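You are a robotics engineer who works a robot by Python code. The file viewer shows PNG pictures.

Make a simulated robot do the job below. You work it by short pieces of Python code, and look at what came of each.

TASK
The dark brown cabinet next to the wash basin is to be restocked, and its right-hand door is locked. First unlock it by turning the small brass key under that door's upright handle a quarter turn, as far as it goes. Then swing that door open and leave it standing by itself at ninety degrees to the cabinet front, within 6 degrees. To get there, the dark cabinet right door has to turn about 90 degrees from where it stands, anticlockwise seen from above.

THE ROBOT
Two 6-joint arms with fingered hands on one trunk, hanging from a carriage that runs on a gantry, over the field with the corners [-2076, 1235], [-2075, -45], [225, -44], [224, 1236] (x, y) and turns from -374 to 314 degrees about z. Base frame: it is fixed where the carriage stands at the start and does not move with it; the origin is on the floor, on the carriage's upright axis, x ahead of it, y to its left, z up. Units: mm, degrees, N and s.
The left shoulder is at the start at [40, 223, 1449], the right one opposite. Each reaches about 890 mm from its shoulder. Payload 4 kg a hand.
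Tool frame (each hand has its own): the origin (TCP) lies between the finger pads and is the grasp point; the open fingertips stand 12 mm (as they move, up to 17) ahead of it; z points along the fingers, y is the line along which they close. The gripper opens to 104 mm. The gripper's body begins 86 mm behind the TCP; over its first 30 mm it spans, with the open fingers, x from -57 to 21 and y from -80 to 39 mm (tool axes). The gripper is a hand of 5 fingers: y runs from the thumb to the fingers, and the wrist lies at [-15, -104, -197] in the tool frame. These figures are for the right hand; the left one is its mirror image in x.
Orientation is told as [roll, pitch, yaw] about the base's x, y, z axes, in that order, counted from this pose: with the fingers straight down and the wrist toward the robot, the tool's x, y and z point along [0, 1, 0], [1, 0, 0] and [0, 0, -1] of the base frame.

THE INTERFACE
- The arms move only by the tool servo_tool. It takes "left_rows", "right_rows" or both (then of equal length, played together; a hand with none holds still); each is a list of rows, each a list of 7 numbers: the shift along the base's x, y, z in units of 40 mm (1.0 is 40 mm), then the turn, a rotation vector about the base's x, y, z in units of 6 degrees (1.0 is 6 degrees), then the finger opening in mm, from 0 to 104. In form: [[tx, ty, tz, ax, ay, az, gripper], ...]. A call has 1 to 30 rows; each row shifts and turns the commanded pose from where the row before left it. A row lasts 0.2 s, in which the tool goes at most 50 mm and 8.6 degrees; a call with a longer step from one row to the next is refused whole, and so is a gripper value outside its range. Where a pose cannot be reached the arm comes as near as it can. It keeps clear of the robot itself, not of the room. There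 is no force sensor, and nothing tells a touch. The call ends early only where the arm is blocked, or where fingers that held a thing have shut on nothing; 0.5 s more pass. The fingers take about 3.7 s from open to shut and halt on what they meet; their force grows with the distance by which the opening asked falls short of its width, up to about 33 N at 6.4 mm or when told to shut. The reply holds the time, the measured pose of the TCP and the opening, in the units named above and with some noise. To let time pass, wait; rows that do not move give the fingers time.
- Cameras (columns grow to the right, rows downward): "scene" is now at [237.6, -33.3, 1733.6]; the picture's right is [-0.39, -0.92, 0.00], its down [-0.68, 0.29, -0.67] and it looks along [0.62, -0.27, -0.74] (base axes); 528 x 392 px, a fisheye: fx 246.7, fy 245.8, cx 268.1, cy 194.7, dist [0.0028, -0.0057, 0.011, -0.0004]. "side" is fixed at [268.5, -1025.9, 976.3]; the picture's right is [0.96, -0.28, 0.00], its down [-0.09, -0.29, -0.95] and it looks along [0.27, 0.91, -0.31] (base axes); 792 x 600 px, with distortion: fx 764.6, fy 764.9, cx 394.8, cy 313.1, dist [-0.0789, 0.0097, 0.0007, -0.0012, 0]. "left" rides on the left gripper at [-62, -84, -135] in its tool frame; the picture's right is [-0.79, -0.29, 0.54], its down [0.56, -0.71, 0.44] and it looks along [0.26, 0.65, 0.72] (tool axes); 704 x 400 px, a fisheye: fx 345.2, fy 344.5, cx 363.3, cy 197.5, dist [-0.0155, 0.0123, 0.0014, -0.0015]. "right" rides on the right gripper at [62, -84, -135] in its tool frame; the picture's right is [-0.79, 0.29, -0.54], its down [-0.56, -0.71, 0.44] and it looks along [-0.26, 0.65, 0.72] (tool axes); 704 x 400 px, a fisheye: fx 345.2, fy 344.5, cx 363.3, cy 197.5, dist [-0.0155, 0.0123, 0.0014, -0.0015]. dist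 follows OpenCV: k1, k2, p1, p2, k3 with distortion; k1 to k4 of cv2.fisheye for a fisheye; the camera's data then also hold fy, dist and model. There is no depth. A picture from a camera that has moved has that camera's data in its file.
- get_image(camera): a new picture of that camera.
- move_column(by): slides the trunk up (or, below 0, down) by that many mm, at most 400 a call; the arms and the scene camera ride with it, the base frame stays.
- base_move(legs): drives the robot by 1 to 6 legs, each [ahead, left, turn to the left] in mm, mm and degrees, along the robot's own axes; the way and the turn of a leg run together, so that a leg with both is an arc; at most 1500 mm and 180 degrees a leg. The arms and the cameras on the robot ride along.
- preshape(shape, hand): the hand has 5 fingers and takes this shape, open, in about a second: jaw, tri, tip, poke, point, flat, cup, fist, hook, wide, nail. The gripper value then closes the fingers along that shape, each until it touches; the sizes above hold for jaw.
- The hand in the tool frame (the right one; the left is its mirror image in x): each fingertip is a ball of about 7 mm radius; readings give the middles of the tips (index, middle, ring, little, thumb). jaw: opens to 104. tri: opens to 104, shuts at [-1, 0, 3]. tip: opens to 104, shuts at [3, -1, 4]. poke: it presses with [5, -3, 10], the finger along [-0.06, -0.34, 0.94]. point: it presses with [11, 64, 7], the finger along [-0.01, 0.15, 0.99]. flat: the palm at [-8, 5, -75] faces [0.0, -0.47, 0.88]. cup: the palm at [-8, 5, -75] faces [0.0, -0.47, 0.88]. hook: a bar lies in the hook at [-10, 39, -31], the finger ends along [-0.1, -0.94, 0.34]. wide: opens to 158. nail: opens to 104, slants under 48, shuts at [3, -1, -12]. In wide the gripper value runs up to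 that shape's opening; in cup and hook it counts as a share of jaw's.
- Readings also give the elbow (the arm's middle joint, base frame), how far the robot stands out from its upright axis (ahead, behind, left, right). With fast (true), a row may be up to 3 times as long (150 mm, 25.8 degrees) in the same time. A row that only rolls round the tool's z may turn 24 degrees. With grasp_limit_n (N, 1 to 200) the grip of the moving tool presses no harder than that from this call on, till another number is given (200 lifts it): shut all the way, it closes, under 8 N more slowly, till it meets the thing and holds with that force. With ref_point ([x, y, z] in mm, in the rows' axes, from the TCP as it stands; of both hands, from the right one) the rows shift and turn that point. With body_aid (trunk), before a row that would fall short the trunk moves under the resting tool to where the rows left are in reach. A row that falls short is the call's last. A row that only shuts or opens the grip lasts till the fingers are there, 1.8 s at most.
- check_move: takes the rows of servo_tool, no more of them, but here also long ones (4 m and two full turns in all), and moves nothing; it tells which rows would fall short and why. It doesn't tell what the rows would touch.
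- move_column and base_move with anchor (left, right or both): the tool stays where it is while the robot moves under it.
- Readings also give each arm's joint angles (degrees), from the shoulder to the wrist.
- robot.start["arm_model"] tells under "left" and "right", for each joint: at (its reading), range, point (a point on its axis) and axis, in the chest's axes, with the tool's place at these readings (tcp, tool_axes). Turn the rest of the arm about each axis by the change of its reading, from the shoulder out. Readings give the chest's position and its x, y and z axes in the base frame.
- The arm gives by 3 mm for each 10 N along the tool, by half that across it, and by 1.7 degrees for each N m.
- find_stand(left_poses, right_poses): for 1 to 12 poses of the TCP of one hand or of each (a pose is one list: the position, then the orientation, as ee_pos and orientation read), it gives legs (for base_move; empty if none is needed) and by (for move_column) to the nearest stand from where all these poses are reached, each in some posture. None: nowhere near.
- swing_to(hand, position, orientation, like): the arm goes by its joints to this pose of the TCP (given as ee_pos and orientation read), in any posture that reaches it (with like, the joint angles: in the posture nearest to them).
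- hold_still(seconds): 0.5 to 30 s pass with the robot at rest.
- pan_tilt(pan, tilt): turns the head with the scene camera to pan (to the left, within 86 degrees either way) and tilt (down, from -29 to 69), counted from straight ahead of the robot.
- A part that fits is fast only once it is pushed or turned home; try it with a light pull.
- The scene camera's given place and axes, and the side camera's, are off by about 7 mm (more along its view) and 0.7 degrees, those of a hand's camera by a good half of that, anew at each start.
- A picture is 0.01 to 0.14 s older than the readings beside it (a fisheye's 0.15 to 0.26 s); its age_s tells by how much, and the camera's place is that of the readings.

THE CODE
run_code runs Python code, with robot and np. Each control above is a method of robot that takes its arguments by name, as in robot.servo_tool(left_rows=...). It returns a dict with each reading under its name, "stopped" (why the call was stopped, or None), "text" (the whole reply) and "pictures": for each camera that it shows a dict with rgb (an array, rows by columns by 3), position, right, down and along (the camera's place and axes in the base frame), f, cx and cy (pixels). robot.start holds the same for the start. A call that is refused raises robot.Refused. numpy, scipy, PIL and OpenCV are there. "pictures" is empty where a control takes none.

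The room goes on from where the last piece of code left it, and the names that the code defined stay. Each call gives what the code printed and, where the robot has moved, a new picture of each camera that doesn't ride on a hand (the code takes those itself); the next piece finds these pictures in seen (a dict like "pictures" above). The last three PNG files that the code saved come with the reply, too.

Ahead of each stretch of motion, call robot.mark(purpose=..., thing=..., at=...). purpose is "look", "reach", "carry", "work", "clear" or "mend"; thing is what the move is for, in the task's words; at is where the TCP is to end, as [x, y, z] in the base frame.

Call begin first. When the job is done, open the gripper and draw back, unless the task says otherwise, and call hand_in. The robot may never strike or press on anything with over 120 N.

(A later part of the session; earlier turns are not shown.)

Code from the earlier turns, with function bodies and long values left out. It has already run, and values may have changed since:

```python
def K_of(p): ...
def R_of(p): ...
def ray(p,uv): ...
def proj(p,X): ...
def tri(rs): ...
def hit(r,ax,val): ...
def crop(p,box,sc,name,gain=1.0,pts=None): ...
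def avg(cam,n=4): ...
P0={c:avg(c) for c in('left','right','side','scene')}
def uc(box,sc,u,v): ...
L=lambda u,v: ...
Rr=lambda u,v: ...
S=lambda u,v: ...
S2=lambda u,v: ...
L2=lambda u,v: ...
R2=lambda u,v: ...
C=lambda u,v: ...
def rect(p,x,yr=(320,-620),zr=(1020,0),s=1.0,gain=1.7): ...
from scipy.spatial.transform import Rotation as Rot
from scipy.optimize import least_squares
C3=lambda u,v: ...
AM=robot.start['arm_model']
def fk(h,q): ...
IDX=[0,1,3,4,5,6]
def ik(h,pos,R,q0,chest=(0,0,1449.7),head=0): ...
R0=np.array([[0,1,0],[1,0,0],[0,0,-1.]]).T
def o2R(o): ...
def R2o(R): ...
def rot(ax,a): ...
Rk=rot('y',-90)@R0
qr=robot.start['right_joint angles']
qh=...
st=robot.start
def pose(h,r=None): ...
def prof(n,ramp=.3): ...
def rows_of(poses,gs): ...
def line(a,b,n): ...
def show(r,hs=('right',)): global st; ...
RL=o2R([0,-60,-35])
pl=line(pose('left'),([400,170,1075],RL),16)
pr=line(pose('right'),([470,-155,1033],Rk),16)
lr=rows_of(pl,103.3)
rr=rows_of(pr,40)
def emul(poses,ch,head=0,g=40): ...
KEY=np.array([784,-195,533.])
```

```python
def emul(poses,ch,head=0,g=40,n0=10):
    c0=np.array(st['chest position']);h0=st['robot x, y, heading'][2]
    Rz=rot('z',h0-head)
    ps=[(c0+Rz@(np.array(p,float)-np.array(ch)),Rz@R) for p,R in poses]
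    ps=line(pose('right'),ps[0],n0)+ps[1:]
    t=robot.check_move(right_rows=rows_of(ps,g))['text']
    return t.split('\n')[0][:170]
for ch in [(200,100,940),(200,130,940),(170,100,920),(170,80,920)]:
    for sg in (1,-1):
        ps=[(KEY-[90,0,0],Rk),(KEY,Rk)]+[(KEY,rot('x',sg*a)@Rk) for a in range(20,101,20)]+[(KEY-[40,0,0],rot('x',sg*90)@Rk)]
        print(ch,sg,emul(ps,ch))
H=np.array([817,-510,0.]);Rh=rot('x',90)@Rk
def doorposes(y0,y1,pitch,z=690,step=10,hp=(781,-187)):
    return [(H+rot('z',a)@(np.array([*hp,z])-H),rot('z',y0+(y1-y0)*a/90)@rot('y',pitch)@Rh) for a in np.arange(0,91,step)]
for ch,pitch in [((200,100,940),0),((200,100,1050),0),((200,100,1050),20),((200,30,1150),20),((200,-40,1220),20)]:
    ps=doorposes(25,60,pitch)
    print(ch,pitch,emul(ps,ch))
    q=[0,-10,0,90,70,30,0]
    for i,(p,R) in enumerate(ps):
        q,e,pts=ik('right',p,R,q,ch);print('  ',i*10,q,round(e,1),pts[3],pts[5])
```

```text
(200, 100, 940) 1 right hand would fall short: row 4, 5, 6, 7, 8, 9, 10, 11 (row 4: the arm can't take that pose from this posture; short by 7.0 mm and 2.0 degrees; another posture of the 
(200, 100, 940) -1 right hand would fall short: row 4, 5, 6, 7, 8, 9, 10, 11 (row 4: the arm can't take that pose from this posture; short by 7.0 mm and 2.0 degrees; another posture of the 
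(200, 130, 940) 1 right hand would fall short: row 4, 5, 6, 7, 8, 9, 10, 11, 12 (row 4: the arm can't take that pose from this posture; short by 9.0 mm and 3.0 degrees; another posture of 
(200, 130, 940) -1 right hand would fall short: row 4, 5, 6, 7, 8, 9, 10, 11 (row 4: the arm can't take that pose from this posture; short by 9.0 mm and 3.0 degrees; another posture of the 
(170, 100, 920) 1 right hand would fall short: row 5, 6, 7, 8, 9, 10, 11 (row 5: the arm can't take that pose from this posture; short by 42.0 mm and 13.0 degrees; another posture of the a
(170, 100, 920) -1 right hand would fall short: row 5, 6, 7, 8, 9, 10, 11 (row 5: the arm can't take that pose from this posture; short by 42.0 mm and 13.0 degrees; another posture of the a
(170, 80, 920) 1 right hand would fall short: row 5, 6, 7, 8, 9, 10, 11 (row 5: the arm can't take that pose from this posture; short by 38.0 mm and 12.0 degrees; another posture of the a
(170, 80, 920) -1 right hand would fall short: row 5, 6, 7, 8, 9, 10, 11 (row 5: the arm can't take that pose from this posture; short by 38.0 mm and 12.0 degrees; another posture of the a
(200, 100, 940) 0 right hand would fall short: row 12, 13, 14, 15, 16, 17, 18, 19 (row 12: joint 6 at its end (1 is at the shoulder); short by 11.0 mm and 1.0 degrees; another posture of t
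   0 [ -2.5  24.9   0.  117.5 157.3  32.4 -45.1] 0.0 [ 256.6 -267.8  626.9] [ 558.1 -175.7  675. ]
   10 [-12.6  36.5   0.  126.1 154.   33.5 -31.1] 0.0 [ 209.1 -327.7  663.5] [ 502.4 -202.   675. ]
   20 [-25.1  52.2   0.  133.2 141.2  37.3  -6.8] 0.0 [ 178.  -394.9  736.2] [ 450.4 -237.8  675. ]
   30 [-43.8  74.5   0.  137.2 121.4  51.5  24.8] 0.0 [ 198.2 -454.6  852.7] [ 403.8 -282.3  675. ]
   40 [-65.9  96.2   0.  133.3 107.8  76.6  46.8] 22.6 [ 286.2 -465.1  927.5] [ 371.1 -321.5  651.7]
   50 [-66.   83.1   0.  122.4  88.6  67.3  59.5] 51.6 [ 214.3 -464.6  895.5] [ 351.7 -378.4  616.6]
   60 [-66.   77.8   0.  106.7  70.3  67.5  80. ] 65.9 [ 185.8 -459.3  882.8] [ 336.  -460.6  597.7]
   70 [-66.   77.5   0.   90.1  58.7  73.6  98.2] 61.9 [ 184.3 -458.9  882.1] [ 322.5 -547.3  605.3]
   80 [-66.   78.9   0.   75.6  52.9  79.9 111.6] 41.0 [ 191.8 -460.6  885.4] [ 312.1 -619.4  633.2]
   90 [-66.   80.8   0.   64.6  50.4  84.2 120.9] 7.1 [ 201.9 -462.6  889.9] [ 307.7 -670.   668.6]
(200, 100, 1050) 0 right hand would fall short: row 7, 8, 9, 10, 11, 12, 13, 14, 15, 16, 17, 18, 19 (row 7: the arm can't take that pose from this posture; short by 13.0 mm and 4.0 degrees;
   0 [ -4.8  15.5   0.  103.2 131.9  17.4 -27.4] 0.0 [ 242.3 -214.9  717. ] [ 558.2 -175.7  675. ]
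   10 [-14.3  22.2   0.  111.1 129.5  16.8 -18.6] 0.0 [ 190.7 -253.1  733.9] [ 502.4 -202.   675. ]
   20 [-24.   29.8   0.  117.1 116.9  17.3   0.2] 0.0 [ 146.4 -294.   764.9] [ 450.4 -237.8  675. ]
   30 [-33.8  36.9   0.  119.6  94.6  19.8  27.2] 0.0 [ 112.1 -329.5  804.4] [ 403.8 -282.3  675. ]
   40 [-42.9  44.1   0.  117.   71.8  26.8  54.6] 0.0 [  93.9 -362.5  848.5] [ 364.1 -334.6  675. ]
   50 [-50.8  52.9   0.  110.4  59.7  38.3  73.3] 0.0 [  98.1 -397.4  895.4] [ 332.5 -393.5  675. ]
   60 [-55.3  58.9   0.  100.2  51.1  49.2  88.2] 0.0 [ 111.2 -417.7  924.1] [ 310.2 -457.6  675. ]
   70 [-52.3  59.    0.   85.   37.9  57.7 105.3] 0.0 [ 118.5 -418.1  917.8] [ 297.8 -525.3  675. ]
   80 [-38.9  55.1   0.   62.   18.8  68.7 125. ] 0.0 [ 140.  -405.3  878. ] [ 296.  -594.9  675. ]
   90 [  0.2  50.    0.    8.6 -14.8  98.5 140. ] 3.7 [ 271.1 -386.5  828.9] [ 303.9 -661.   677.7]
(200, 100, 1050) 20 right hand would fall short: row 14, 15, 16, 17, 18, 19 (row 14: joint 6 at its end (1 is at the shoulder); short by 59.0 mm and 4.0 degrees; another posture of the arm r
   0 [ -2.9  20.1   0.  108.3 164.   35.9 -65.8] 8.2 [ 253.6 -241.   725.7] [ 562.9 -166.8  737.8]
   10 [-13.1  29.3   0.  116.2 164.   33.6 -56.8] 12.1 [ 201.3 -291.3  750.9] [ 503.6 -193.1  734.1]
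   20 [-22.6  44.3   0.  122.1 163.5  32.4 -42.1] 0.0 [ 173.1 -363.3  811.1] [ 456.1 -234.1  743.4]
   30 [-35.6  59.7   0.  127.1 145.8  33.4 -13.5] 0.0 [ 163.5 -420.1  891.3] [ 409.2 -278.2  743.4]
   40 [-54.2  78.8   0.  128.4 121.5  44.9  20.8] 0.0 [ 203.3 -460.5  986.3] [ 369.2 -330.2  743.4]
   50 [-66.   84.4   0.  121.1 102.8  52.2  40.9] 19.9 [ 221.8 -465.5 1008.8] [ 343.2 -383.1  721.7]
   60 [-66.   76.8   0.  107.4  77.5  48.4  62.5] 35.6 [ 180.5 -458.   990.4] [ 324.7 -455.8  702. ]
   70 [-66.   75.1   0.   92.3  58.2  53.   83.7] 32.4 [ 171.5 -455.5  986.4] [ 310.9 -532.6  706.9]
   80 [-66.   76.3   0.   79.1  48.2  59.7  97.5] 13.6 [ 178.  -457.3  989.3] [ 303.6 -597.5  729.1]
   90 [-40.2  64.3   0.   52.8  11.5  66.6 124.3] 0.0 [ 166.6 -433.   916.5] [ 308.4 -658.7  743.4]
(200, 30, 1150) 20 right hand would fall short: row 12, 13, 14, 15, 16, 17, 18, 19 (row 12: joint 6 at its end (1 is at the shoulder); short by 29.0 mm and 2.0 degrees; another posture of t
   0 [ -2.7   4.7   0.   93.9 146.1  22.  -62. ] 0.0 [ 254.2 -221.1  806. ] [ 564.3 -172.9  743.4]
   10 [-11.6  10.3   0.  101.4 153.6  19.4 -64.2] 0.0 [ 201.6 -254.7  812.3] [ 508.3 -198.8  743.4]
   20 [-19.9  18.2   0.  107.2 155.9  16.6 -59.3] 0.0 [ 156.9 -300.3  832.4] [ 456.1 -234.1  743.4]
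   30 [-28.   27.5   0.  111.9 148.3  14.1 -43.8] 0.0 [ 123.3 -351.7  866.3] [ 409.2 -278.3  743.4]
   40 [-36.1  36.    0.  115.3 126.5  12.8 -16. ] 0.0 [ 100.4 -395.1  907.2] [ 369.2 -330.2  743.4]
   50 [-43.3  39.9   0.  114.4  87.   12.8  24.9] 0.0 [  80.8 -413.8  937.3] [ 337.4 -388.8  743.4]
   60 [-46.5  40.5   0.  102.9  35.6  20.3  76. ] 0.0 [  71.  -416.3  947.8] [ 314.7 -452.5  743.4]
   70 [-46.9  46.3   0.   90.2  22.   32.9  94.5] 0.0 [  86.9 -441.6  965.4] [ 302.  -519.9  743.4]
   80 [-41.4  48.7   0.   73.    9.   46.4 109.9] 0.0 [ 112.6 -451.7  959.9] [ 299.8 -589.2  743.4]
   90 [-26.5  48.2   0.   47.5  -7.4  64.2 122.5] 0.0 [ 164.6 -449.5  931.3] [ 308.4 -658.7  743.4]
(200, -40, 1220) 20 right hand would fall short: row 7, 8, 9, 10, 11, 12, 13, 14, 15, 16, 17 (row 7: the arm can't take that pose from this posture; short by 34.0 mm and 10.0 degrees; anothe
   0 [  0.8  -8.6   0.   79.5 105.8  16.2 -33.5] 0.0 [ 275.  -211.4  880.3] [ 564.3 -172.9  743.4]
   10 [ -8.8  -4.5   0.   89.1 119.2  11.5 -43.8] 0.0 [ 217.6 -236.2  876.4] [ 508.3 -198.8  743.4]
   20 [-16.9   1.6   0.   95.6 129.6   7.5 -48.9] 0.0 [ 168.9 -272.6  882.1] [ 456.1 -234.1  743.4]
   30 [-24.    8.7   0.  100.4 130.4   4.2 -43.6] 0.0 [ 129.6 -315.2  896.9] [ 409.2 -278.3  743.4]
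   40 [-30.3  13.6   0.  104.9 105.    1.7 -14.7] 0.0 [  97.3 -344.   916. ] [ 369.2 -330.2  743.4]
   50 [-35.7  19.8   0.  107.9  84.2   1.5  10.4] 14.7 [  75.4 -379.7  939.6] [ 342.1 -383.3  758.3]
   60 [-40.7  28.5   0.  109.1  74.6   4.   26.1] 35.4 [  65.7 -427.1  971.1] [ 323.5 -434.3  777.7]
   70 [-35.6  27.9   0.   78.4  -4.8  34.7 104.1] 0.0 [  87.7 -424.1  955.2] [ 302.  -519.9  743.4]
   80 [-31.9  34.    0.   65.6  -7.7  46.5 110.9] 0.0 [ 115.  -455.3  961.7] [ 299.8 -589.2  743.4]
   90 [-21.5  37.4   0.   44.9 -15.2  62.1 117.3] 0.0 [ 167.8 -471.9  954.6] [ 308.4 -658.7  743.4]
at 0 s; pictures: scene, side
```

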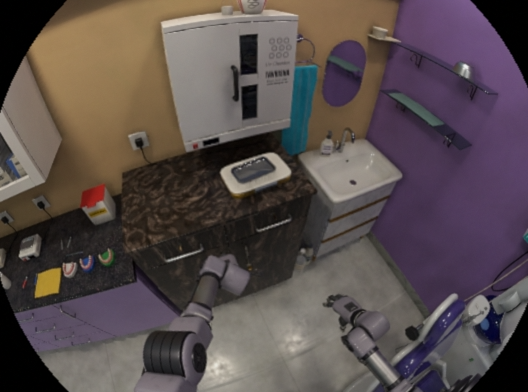

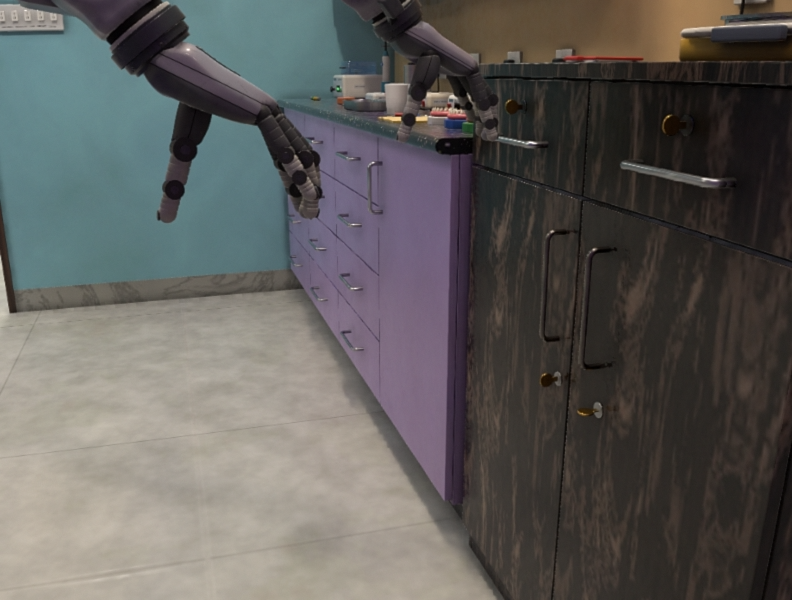

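```python
RL=o2R([0,-60,-40]);PL=[440,90,1080]
ql,e,pts=ik('left',PL,RL,[-10,0,0,80,-30,50,0]);print(ql,e,pts[3],pts[5])
CH=np.array([190,85,930.])
PR=KEY-[110,0,0]-CH+[0,0,1449.7]
qr1,e,pts=ik('right',PR,Rk,[-10,5,0,70,0,65,0]);print(PR,qr1,e,pts[3],pts[5])
for h,qa,qb in(('left',st['left_joint angles'],ql),('right',st['right_joint angles'],qr1)):
    for s_ in np.linspace(0,1,6):
        p,R,pts=fk(h,np.array(qa)*(1-s_)+qb*s_);print(h,p+[0,0,1449.7],R2o(R))
# where the key would fall in the parked left camera
camL=dict(P0['left']);Rl0=pose('left')[1];pl0=pose('left')[0]
D=RL@Rl0.T
camL['position']=np.array(PL)-[0,0,1449.7]+CH+D@(P0['left']['position']-pl0)
for k in('right','down','along'):camL[k]=D@P0['left'][k]
print(camL['position'],proj(camL,[KEY,[781,-187,690]]))
```

```text
[-16.8  -0.1   0.   97.3 -69.1  43.2  68. ] 1.546726618337135e-11 [ -30.5  222.4 1111.5] [ 278.7  244.9 1088.2]
[ 484.  -280.  1052.7] [-8.5  1.2  0.  73.7  1.  61.8  0.4] 7.267694114489657e-14 [  19.3 -230.  1105. ] [ 286.8 -295.   948.3]
left [618.5 -83.2 901.2] [-0.   0.   0.1]
left [669.3  54.5 872.8] [  0.7 -22.   18.3]
left [683.3 173.8 921.8] [-10.4 -48.   30. ]
left [ 644.5  213.6 1016.1] [-27.5 -68.9  32.1]
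left [ 557.8  165.  1083.6] [-12.1 -76.4  -6.9]
left [ 440.   90. 1080.] [  0. -60. -40.]
right [ 326.3 -353.   865.1] [ 0. -0.  0.]
right [ 394.3 -344.2  881.7] [  0.9 -18.2  -0.2]
right [ 446.6 -333.5  914.3] [  1.2 -36.2  -0.3]
right [ 479.8 -319.4  957.6] [  1.  -54.2  -0.3]
right [ 492.3 -301.5 1005.7] [  0.5 -72.1  -0.1]
solution.py:74: UserWarning: Gimbal lock detected. Setting third angle to zero since it is not possible to uniquely determine all angles.
right [ 484.  -280.  1052.7] [ -0. -90.   0.]
[467.3 230.5 557.6] [[552.7 173.5]
 [489.8  89.1]]
at 0 s; pictures: none, as the robot has not moved
```

```python
import warnings; warnings.filterwarnings('ignore')
tipsL=np.array(st['left_fingertips']+[[0,68,-25]])
for PL,o in [([440,90,1080],[0,-60,-40]),([380,100,1030],[0,-55,-40]),([350,110,1000],[0,-55,-35]),([380,110,1000],[0,-60,-35])]:
    RL=o2R(o);ql,e,pts=ik('left',PL,RL,[-10,0,0,80,-30,50,0]);print(PL,ql,round(e,1),pts[3],pts[5])
    mx=[]
    for s_ in np.linspace(0,1,21):
        p,R,pts=fk('left',np.array(st['left_joint angles'])*(1-s_)+ql*s_);T=p+[0,0,1449.7]+tipsL@R.T;mx.append(T[T[:,0].argmax()])
    mx=np.array(mx);print('  max',mx[mx[:,0].argmax()])
    D=RL@Rl0.T
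    camL['position']=np.array(PL)-[0,0,1449.7]+CH+D@(P0['left']['position']-pl0)
    for k in('right','down','along'):camL[k]=D@P0['left'][k]
    print('  ',camL['position'],proj(camL,[KEY,[781,-187,690-120]]).ravel())
```

```text
[440, 90, 1080] [-16.8  -0.1   0.   97.3 -69.1  43.2  68. ] 0.0 [ -30.5  222.4 1111.5] [ 278.7  244.9 1088.2]
  max [731.3 131.2 919.4]
   [467.3 230.5 557.6] [552.7 173.5 537.5 153.6]
[380, 100, 1030] [-25.8   1.1   0.   97.8 -66.1  44.   61.3] 0.0 [ -82.4  229.9 1126.7] [ 219.9  253.9 1057.6]
  max [707.7 102.5 874.9]
   [407.6 240.2 521.5] [502.1 143.4 487.3 125.6]
[350, 110, 1000] [-31.   -1.4   0.   95.8 -57.9  43.6  49.1] 0.0 [-111.5  214.8 1139.4] [ 177.1  249.4 1027.6]
  max [692.3 -10.4 895.5]
   [373.4 235.9 491.5] [502.7 121.2 487.9 104.2]
[380, 110, 1000] [-25.4  -1.9   0.   89.6 -52.7  47.2  44.7] 0.0 [ -80.2  211.8 1126. ] [ 205.9  250.3 1008.2]
  max [692.6  26.1 888.4]
   [403.1 236.1 477.6] [524.9 130.8 509.5 113.1]
at 0 s; pictures: none, as the robot has not moved
```

```python
PL=[390,105,1035];oL=[0,-57,-40]
ql,e,pts=ik('left',PL,o2R(oL),[-10,0,0,80,-30,50,0])
robot.mark(purpose='clear',thing='left hand out of the way of the dark cabinet right door',at=PL)
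r=robot.swing_to(hand='left',position=PL,orientation=oL,like=[float(x) for x in ql]);show(r,('left',))
if r['stopped'] is None:
    robot.mark(purpose='reach',thing='small brass key of the right-hand door',at=[784,-195,533])
    r=robot.swing_to(hand='right',position=[float(x) for x in PR],orientation=[0,-90,0],like=[float(x) for x in qr1]);show(r)
    if r['stopped'] is None:
        P1={c:avg(c,2) for c in('scene','side','left','right')}; st1=st
        r=robot.move_column(by=-250);show(r,('left','right'))
        P2={c:avg(c,2) for c in('scene','side','left','right')}; st2=st
        crop(P1['scene'],(300,200,528,392),6,'a.png',1.4)
        crop(P2['scene'],(300,200,528,392),6,'b.png',1.4)
```

```text
stopped None t 4.8 chest [-0.1, -0.8, 1449.7] [-1.5, -1.4, 0.1]
left [389.7, 105.2, 1034.6] [0.2, -57.0, -40.1] w 103.7 q [-24.3, 1.7, 0.0, 96.6, -63.3, 44.8, 59.7] elb [-76.0, 234.9, 1122.7]
Traceback (most recent call last):
  File "code12", line 8, in <module>
    r=robot.swing_to(hand='right',position=[float(x) for x in PR],orientation=[0,-90,0],like=[float(x) for x in qr1]);show(r)
Refused: it found no way there; nothing moved
at 5 s; pictures: scene, side
```

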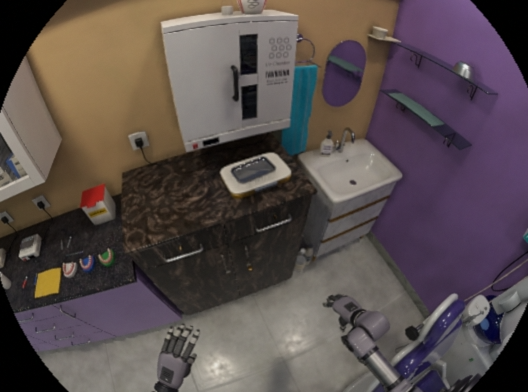

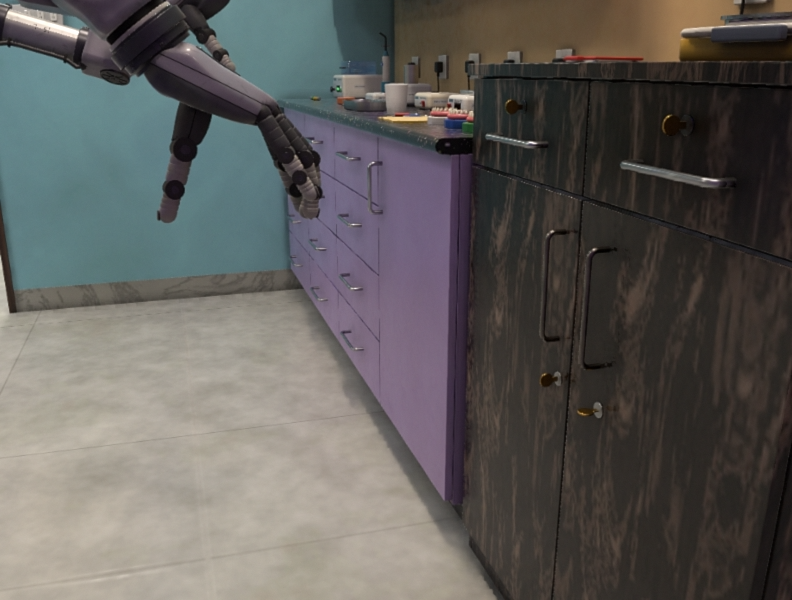

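```python
def jpath(h,qb,n,target=None):
    qa=np.array(st[h+'_joint angles']);c=np.array(st['chest position']);Rc=rot('z',st['robot x, y, heading'][2])
    ss=prof(n);ps=[]
    for s_ in ss:
        p,R,_=fk(h,qa*(1-s_)+np.array(qb)*s_);ps.append((c+Rc@p,Rc@R))
    return ps
pr=jpath('right',qr1,16)
rr=rows_of(pr,40)
print(np.abs(np.array(rr)).max(0))
print(robot.check_move(right_rows=rr)['text'])
```

```text
[ 0.6  0.2  0.5  0.   1.3  0.  40. ]
every row is in reach
right fingertips at the last pose, as now bent (base frame): [[487.0, -269.0, 1110.0], [488.0, -290.0, 1111.0], [484.0, -311.0, 1111.0], [466.0, -335.0, 1107.0], [486.0, -279.0, 993.0]]
at 5 s; pictures: scene, side
```

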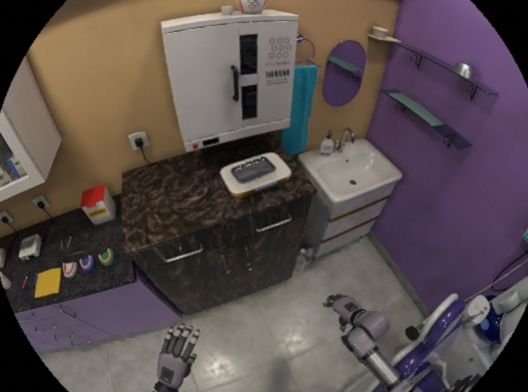

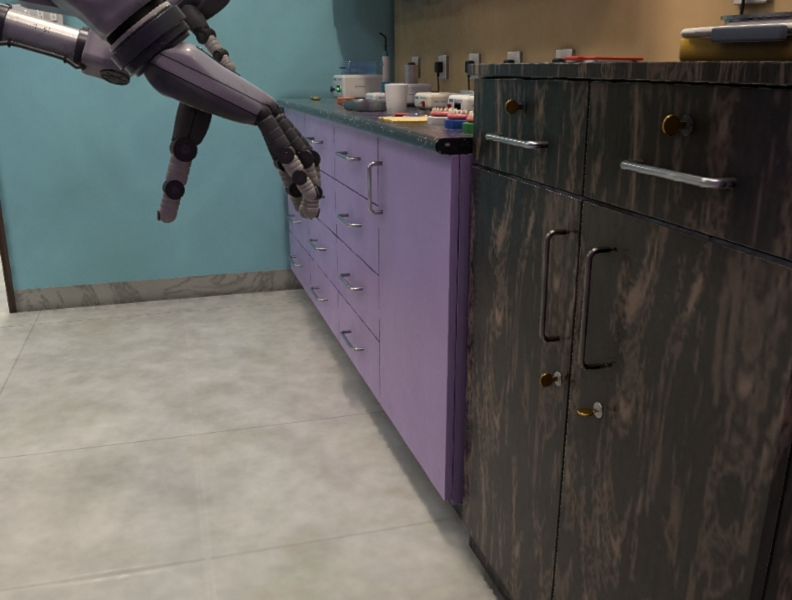

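```python
robot.mark(purpose='reach',thing='small brass key of the right-hand door',at=[784,-195,533])
rr=rows_of(pr,36)
r=robot.servo_tool(right_rows=rr);show(r)
if r['stopped'] is None and r['right_elbow'][1]>-250:
    P1={c:avg(c,2) for c in('scene','side','left','right')}; st1=st
    r=robot.move_column(by=-220);show(r,('left','right'))
    P2={c:avg(c,2) for c in('scene','side','left','right')}; st2=st
    crop(P1['scene'],(300,200,528,392),6,'a.png',1.4)
    crop(P2['scene'],(300,200,528,392),6,'b.png',1.4)
```

```text
stopped None t 8.5 chest [-0.1, -0.9, 1449.7] [-1.5, -1.4, 0.1]
right [484.0, -279.4, 1052.0] [37.2, -89.7, -37.3] w 35.0 q [-8.7, 1.1, 0.0, 74.1, 1.0, 61.3, 0.4] elb [17.3, -230.7, 1108.3]
stopped None t 11.8 chest [0.6, 0.0, 1228.7] [-1.5, -1.4, 0.1]
left [389.9, 105.6, 814.8] [0.2, -57.1, -40.1] w 103.7 q [-24.2, 1.7, 0.0, 96.6, -63.3, 44.8, 59.8] elb [-71.8, 232.9, 905.5]
right [483.4, -278.9, 832.1] [28.9, -89.7, -28.8] w 35.0 q [-8.8, 1.1, 0.0, 74.1, 1.0, 61.4, 0.4] elb [18.2, -228.2, 884.3]
at 12 s; pictures: scene, side, a.png, b.png
```

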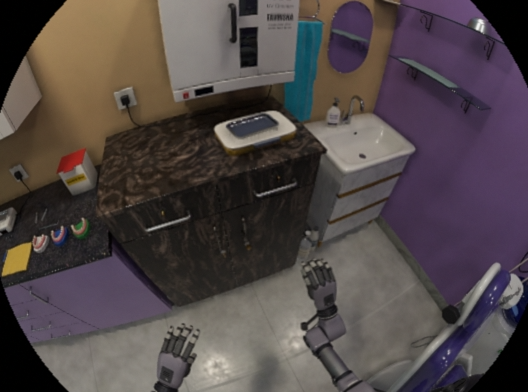

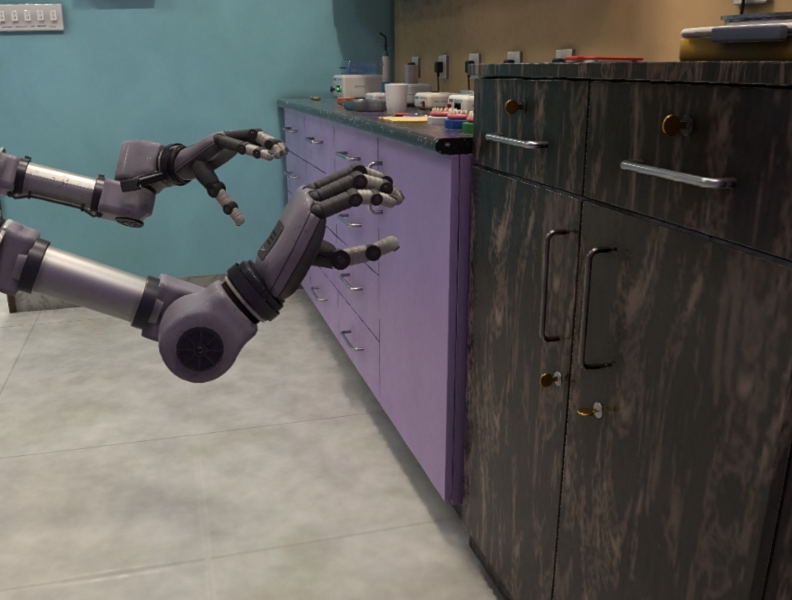

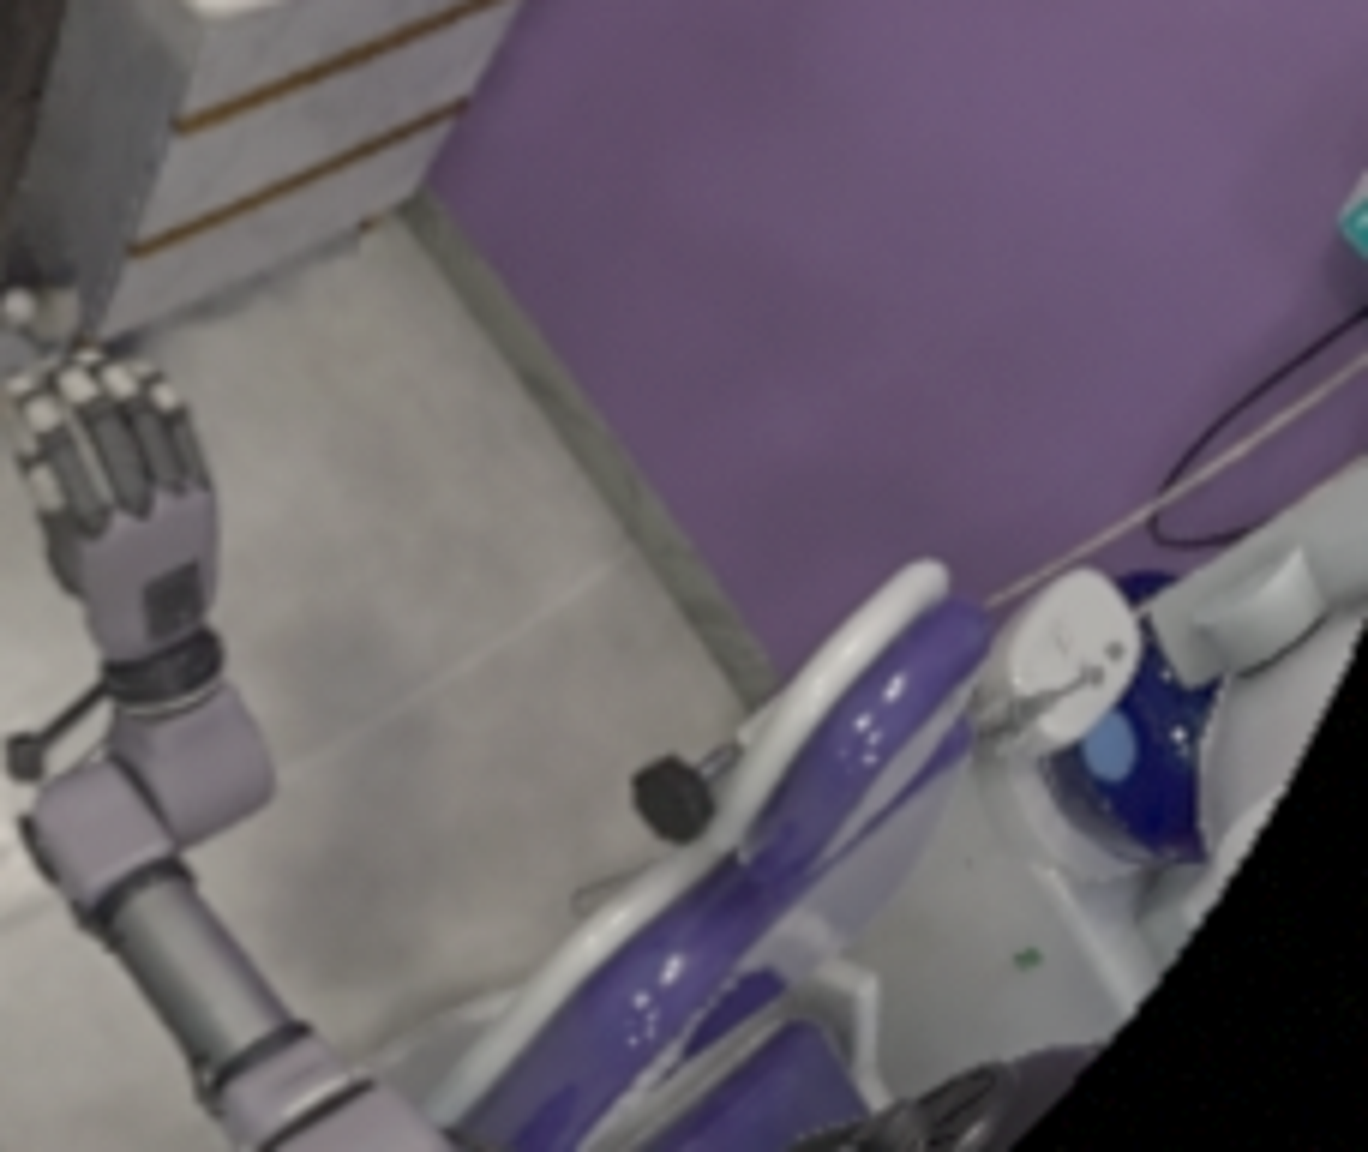

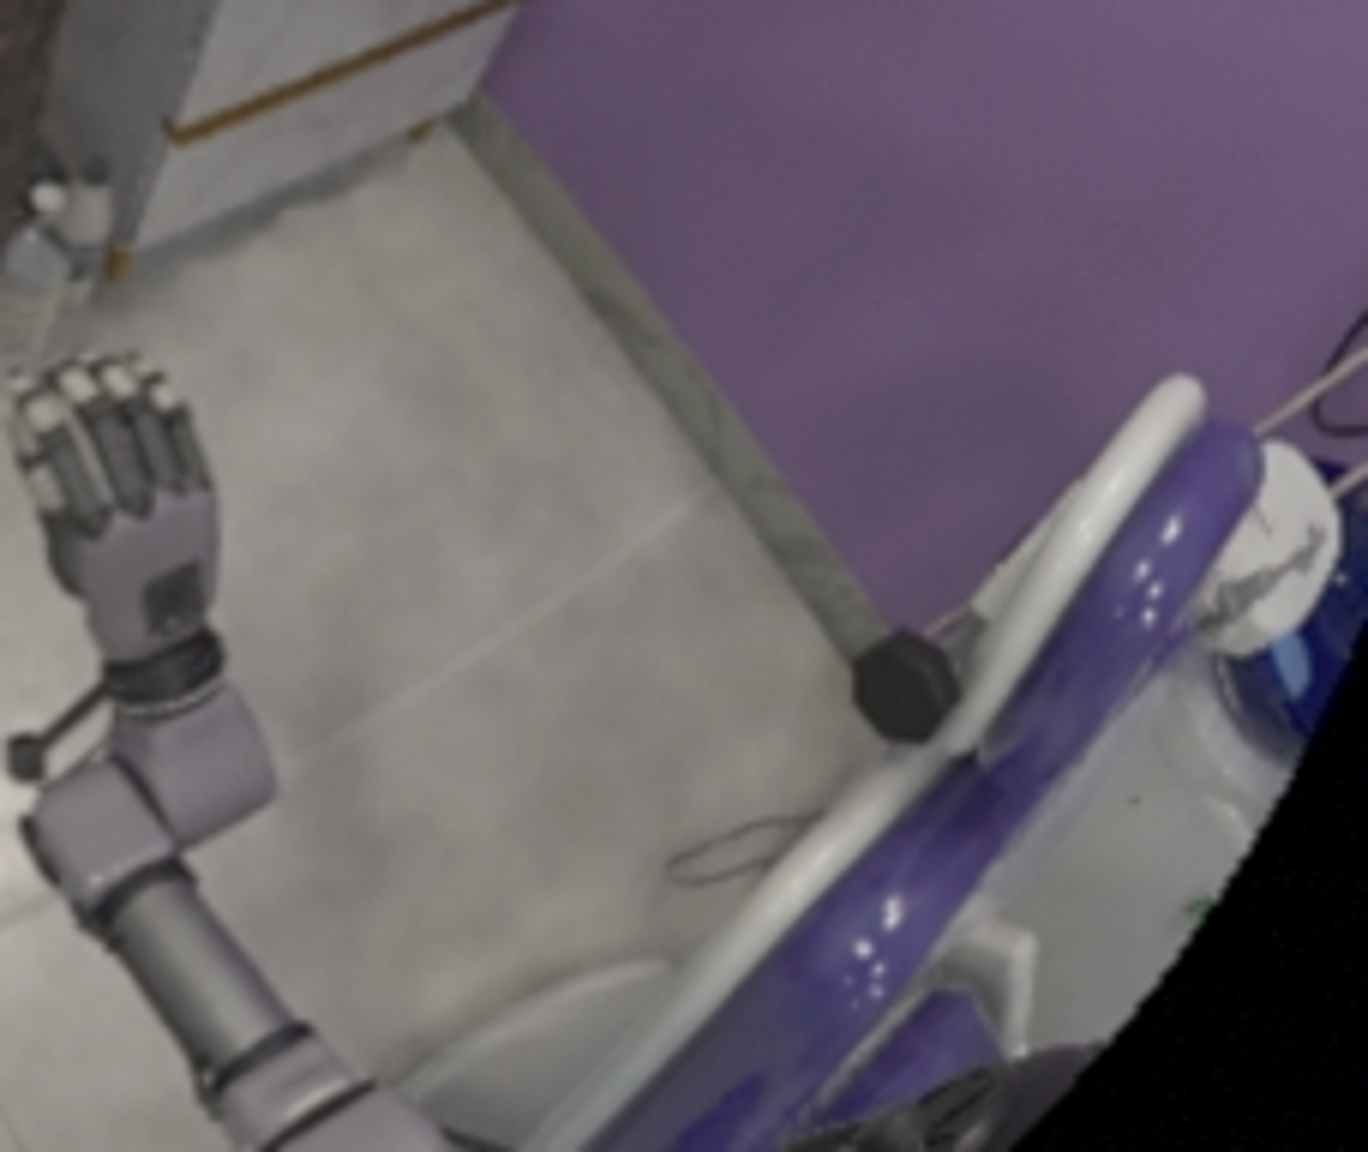

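```python
A=lambda u,v:ray(P1['scene'],uc((300,200),6,u,v))
B=lambda u,v:ray(P2['scene'],uc((300,200),6,u,v))
for n,a,b in [('knob',(672,798),(905,686)),('top',(925,580),(1180,395)),('junction',(742,857),(980,755)),('arm corner',(865,985),(1025,945)),('seat',(805,1022),(960,990)),('hl',(672,968),(892,912)),('floor',(578,910),(675,872)),('green',(1028,958),(1200,908)),('wall',(632,558),(718,487))]:
    print(n,tri([A(*a),B(*b)]))
for b in [(530,1140),(680,970),(800,840),(900,760)]:
    print(b,[hit(B(*b),1,y) for y in(-420,-470,-520)])
crop(P2['right'],(0,0,704,400),2,'r.png',1.6)
crop(P2['left'],(0,0,704,400),2,'l.png',1.6)
```

```text
knob (array([ 128.9, -504.3,  955.5]), [0.9, 0.9])
top (array([ 141. , -668.3, 1047.8]), [0.2, 0.2])
junction (array([  70.3, -535.4,  935.7]), [0.9, 0.9])
arm corner (array([-202.9, -844.6,  505.6]), [0.1, 0.1])
seat (array([-196.1, -785.6,  483.3]), [0.0, 0.0])
hl (array([  26.4, -493.7,  870. ]), [0.9, 0.9])
floor (array([ -20.7, -823.6,  139. ]), [2.9, 2.9])
green (array([-291.4, -979.8,  551.3]), [0.0, 0.0])
wall (array([  292.1, -1151.8,   117.1]), [0.1, 0.1])
(530, 1140) [array([ -50.2, -420. ,  497.8]), array([ -87.5, -470. ,  366.5]), array([-124.7, -520. ,  235.1])]
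(680, 970) [array([  59. , -420. ,  795.1]), array([  35.8, -470. ,  702.2]), array([  12.7, -520. ,  609.3])]
(800, 840) [array([ 105.9, -420. ,  944.3]), array([  88.9, -470. ,  870.7]), array([  71.8, -520. ,  797.1])]
(900, 760) [array([ 121.4, -420. , 1029.1]), array([ 106.3, -470. ,  966.4]), array([  91.3, -520. ,  903.8])]
at 12 s; pictures: r.png, l.png
```

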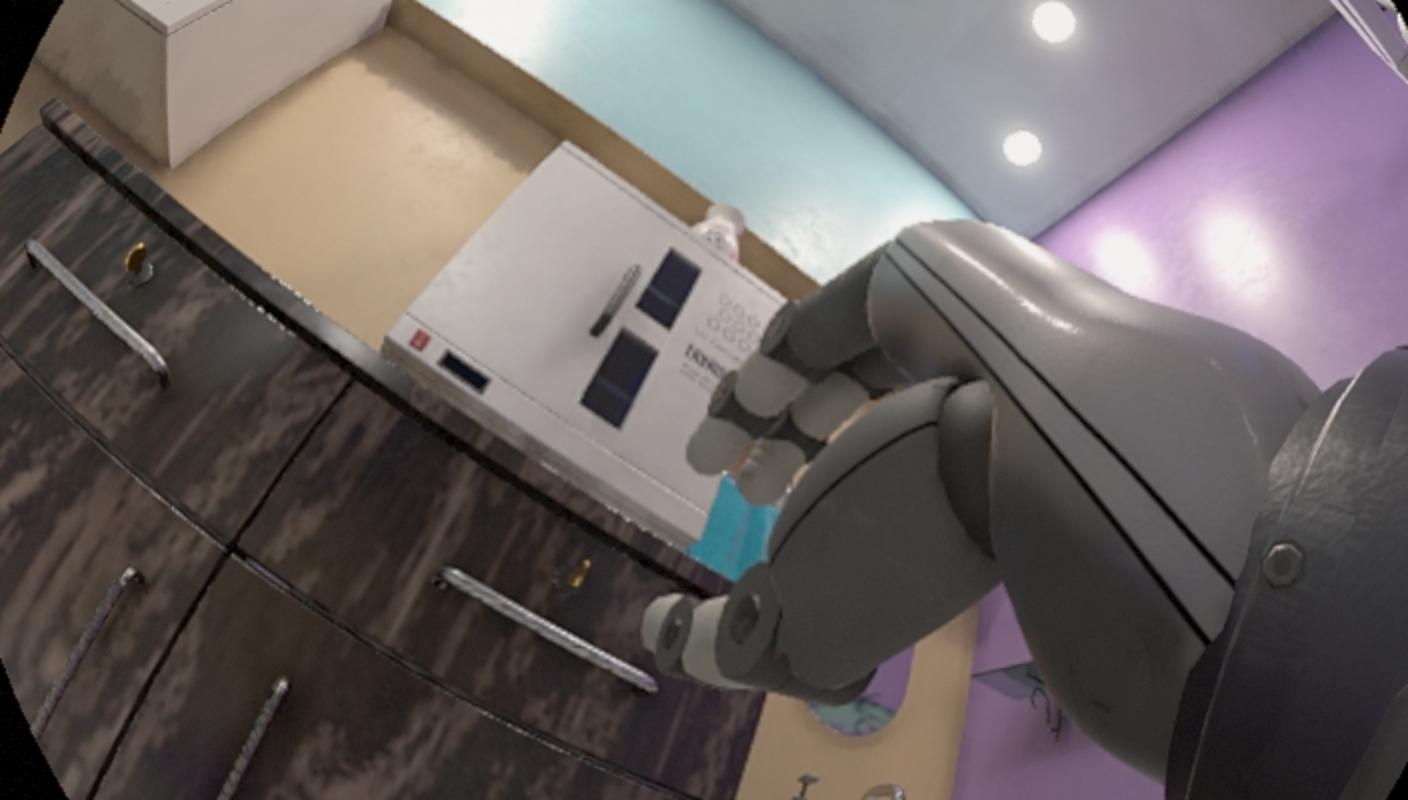

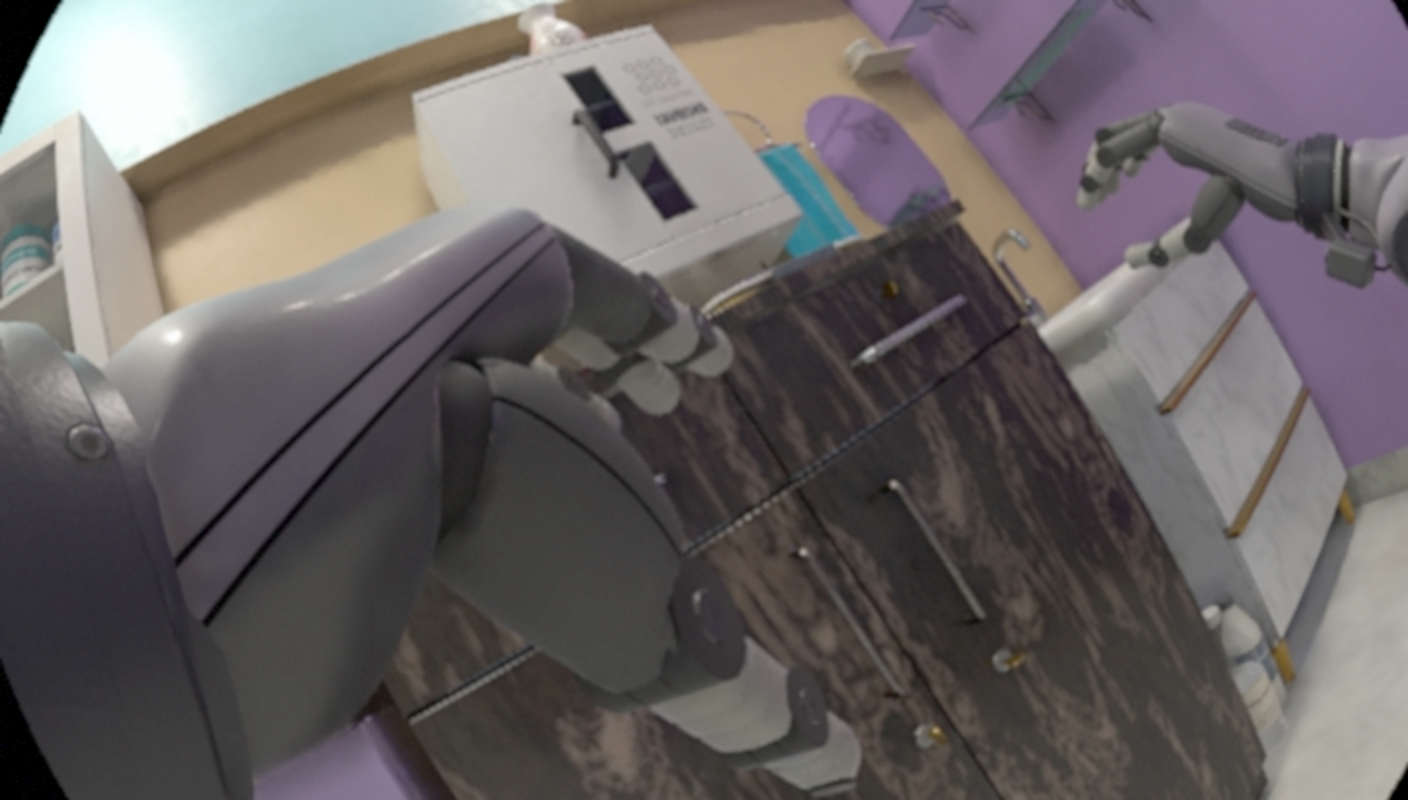

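```python
import time
m=AM['right'];PT=np.array(m['point'])[IDX];AX=np.array(m['axis'])[IDX];AX/=np.linalg.norm(AX,axis=1)[:,None];AT=np.array(m['at'])[IDX];RG=np.array(m['range'])[IDX]
def bfk(Q):
    N=len(Q);R=np.tile(np.eye(3),(N,1,1));t=np.zeros((N,3));pts=[];axs=[]
    for i in range(6):
        pts.append(R@PT[i]+t);axs.append(R@AX[i])
        Ri=Rot.from_rotvec(np.radians(Q[:,i]-AT[i])[:,None]*AX[i]).as_matrix()
        t=t+np.einsum('nij,nj->ni',R,PT[i]-Ri@PT[i]);R=R@Ri
    return R@np.array(m['tcp'])+t,R@np.array(m['tool_axes']).T,np.stack(pts,1),np.stack(axs,1)
def bik(p,Rt,Q,it=6):
    for k in range(it):
        a,b,pts,axs=bfk(Q)
        e=np.c_[p-a,300*Rot.from_matrix(Rt@b.transpose(0,2,1)).as_rotvec()]
        J=np.concatenate([np.cross(axs,a[:,None]-pts),300*axs],2).transpose(0,2,1)
        d=np.linalg.solve(J.transpose(0,2,1)@J+25*np.eye(6),np.einsum('nij,ni->nj',J,e)[...,None])[...,0]
        d=np.degrees(d);d*=np.minimum(1,20/np.abs(d).max(1))[:,None]
        Q=np.clip(Q+d,RG[:,0]+[2,2,18,4,4,4],RG[:,1]-3)
    a,b,pts,axs=bfk(Q)
    e=np.c_[p-a,300*Rot.from_matrix(Rt@b.transpose(0,2,1)).as_rotvec()]
    return Q,np.linalg.norm(e,axis=1),pts,axs
chair=[]
for b,ys in [((530,1140),(-430,-480)),((680,970),(-430,-480)),((740,900),(-440,-490)),((800,840),(-460,-510)),((900,760),(-500,-540)),((1000,600),(-600,-650)),((1165,385),(-660,-720))]:
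    for y in ys:
        p=hit(B(*b),1,y)
        chair+= [p+[0,-d,0] for d in(0,60,120,180,240,300)]
for k in([129,-504,955],[120,-540,895]):
    chair+=[np.array(k)+d for d in([26,10,0],[0,10,26],[0,10,-26],[18,10,-18],[-26,10,0])]
chair=np.array(chair)
def segd(a,b,Pn):
    d=b-a;t=np.clip(np.einsum('nmi,ni->nm',Pn[None]-a[:,None],d)/(d*d).sum(1)[:,None],0,1)
    return np.linalg.norm(Pn[None]-a[:,None]-t[...,None]*d[:,None],axis=2).min(1)
def Rz_(a): return Rot.from_rotvec(np.radians(np.asarray(a,float))[:,None]*[0,0,1]).as_matrix()
def Ry_(a): return Rot.from_rotvec(np.radians(np.asarray(a,float))[:,None]*[0,1,0]).as_matrix()
def evald(X,verbose=False):
    ch=X[:,:3];Rc=Rz_(X[:,3]);N=len(X)
    Q=np.tile([0,0,90,90,30,0.],(N,1));E=np.zeros(N);Cl=np.full(N,1e3);Bd=np.full(N,1e3);Sg=np.full(N,1e3);J=np.zeros(N)
    for a in np.arange(0,93,7.7):
        hp=H+rot('z',a)@(np.array([781,-187,0])-H)+X[:,7:8]*[0,0,1]
        Rt=Rz_(X[:,4]+(X[:,5]-X[:,4])*a/90)@Ry_(X[:,6])@Rh
        Q0=Q
        Q,e,pts,axs=bik(np.einsum('nji,nj->ni',Rc,hp-ch),Rc.transpose(0,2,1)@Rt,Q,14 if a==0 else 5)
        if a>0:J=np.maximum(J,np.abs(Q-Q0).max(1))
        W=np.einsum('nij,nkj->nki',Rc,pts)+ch[:,None]
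        cl=np.minimum.reduce([segd(W[:,1],W[:,2],chair)-65,segd(W[:,2],W[:,2]+1,chair)-85,segd(W[:,3],W[:,4],chair)-55])
        E=np.maximum(E,e);Cl=np.minimum(Cl,cl);Bd=np.minimum(Bd,-pts[:,2,1]);Sg=np.minimum(Sg,np.abs(Q[:,4]))
        if verbose:print(round(a),Q[0],e[0].round(1),W[0,2],W[0,4],cl[0].round())
    return E,Cl,Bd,Sg,J
t0=time.time();rng=np.random.default_rng(0);N=8000
lo=np.array([150,-40,830,-45,10,55,-10,650]);hi=np.array([220,220,1250,15,30,75,25,730])
X=lo+(hi-lo)*rng.random((N,8))
E,Cl,Bd,Sg,J=evald(X)
ok=(E<1.5)&(Bd>185)&(Sg>10)&(J<30)
print(time.time()-t0,ok.sum())
for i in np.where(ok)[0][np.argsort(-Cl[ok])][:20]:print(X[i].round(),Cl[i].round(),Bd[i].round(),Sg[i].round(),J[i].round())
```

```text
4.3655900955200195 29
[ 216.   -4. 1192.   14.   11.   60.   15.  722.] -24.0 223.0 30.0 25.0
[ 209.   68. 1097.   -4.   18.   58.   14.  691.] -32.0 241.0 18.0 29.0
[ 196.   39. 1105.    5.   25.   57.   -7.  714.] -38.0 224.0 16.0 30.0
[ 192.  -15. 1196.   13.   11.   58.   19.  705.] -40.0 209.0 28.0 21.0
[ 213.   -9. 1159.    6.   20.   55.    8.  676.] -45.0 187.0 15.0 23.0
[ 196.   36. 1137.    5.   19.   59.   17.  685.] -52.0 256.0 22.0 27.0
[ 214.  -21. 1055.   13.   25.   58.   -8.  652.] -52.0 203.0 24.0 18.0
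[ 211.    9. 1122.   15.   25.   58.   -5.  727.] -54.0 265.0 27.0 22.0
[ 181.   15. 1117.    4.   11.   56.   16.  658.] -56.0 192.0 22.0 25.0
[ 165.   25. 1137.    9.   29.   59.    9.  704.] -59.0 300.0 18.0 27.0
[ 219.  -21. 1132.    9.   26.   58.    6.  665.] -61.0 213.0 14.0 24.0
[ 167.   14. 1159.   11.   26.   63.   17.  694.] -64.0 294.0 22.0 29.0
[ 166.  -19. 1140.   11.   22.   60.   -1.  699.] -65.0 207.0 20.0 25.0
[ 218.   37. 1072.    1.   22.   67.    4.  698.] -67.0 252.0 18.0 29.0
[ 183.   -5. 1084.   12.   14.   60.  -10.  726.] -67.0 195.0 27.0 19.0
[ 162.   24. 1121.   10.   12.   55.    4.  728.] -69.0 240.0 32.0 22.0
[ 182.   -3. 1103.   11.   10.   64.   11.  682.] -71.0 209.0 30.0 24.0
[ 167.  -20. 1086.   11.   20.   58.    3.  661.] -71.0 221.0 21.0 19.0
[ 168.  -27. 1108.   12.   30.   66.   -2.  708.] -72.0 251.0 16.0 21.0
[ 208.  -38. 1094.   14.   22.   68.   -2.  681.] -73.0 199.0 20.0 21.0
at 12 s; pictures: none, as the robot has not moved
```

```python
Rh_cw=rot('x',90)@Rk;Rh_ccw=rot('x',-90)@Rk
def evald(X,verbose=False,Rg=Rh_cw,q0=(0,0,90,90,30,0.)):
    ch=X[:,:3];Rc=Rz_(X[:,3]);N=len(X)
    Q=np.tile(np.array(q0,float),(N,1));E=np.zeros(N);Cl=np.full(N,1e3);Bd=np.full(N,1e3);Sg=np.full(N,1e3);J=np.zeros(N)
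    for a in np.arange(0,93,7.7):
        hp=H+rot('z',a)@(np.array([781,-187,0])-H)+X[:,7:8]*[0,0,1]
        Rt=Rz_(X[:,4]+(X[:,5]-X[:,4])*a/90)@Ry_(X[:,6])@Rg
        Q0=Q
        Q,e,pts,axs=bik(np.einsum('nji,nj->ni',Rc,hp-ch),Rc.transpose(0,2,1)@Rt,Q,16 if a==0 else 5)
        if a>0:J=np.maximum(J,np.abs(Q-Q0).max(1))
        W=np.einsum('nij,nkj->nki',Rc,pts)+ch[:,None]
        de=H+rot('z',a)@np.array([0,398,0.]);ob=np.r_[chair,[de+[0,0,z] for z in range(508,809,50)]]
        cl=np.minimum.reduce([segd(W[:,1],W[:,2],ob)-65,segd(W[:,2],W[:,2]+1,ob)-85,segd(W[:,3],W[:,4],ob)-55])
        E=np.maximum(E,e);Cl=np.minimum(Cl,cl);Bd=np.minimum(Bd,-pts[:,2,1]);Sg=np.minimum(Sg,np.abs(Q[:,4]))
        if verbose:print(round(a),Q[0],e[0].round(1),W[0,2],W[0,4],cl[0].round())
    return E,Cl,Bd,Sg,J
def search(Rg,q0,lo,hi,N=12000,top=10):
    X=lo+(hi-lo)*rng.random((N,8))
    for it in range(2):
        E,Cl,Bd,Sg,J=evald(X,Rg=Rg,q0=q0)
        ok=(E<1.5)&(Bd>190)&(Sg>12)&(J<25)
        best=np.where(ok)[0][np.argsort(-Cl[ok])]
        if it==0:
            if len(best)==0: print('none');return
            X=np.clip(X[rng.choice(best[:20],4000)]+(hi-lo)*.06*rng.standard_normal((4000,8)),lo,hi)
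    for i in best[:top]:print(X[i].round(),Cl[i].round(),Bd[i].round(),Sg[i].round(),J[i].round())
    return X[best[0]]
lo=np.array([170,-40,950,-40,5,60,15,680]);hi=np.array([220,150,1480,30,25,80,50,730])
print('cw');Xa=search(Rh_cw,(0,0,90,90,30,0),lo,hi,top=6)
print('cw flipped');Xb=search(Rh_cw,(0,0,90,-20,-30,90),lo,hi,top=6)
print('ccw');Xc=search(Rh_ccw,(0,10,80,-90,50,0),lo,hi,top=6)
```

```text
cw
[ 178.  -12. 1240.   23.   17.   61.   35.  694.] 5.0 303.0 33.0 25.0
[ 179.  -21. 1241.   25.   19.   63.   33.  705.] 4.0 310.0 34.0 24.0
[ 205.   -2. 1227.   18.   24.   63.   32.  703.] -0.0 309.0 30.0 24.0
[ 210.    3. 1222.   17.   23.   65.   33.  701.] -1.0 308.0 29.0 25.0
[ 179.   -0. 1238.   20.   17.   61.   35.  698.] -1.0 295.0 31.0 25.0
[ 178.    6. 1224.   19.   18.   61.   34.  698.] -3.0 307.0 33.0 24.0
cw flipped
none
ccw
[ 197.  -40. 1218.   25.   22.   67.   48.  709.] 113.0 429.0 50.0 22.0
[ 195.  -29. 1213.   22.   24.   68.   49.  716.] 104.0 427.0 53.0 22.0
[ 208.  -32. 1228.   22.   23.   63.   49.  709.] 97.0 415.0 53.0 23.0
[ 208.  -26. 1215.   20.   24.   68.   49.  714.] 94.0 415.0 57.0 21.0
[ 205.  -35. 1233.   21.   23.   66.   47.  716.] 91.0 409.0 55.0 23.0
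[ 209.  -40. 1216.   21.   23.   66.   46.  712.] 91.0 413.0 52.0 20.0
at 12 s; pictures: none, as the robot has not moved
```

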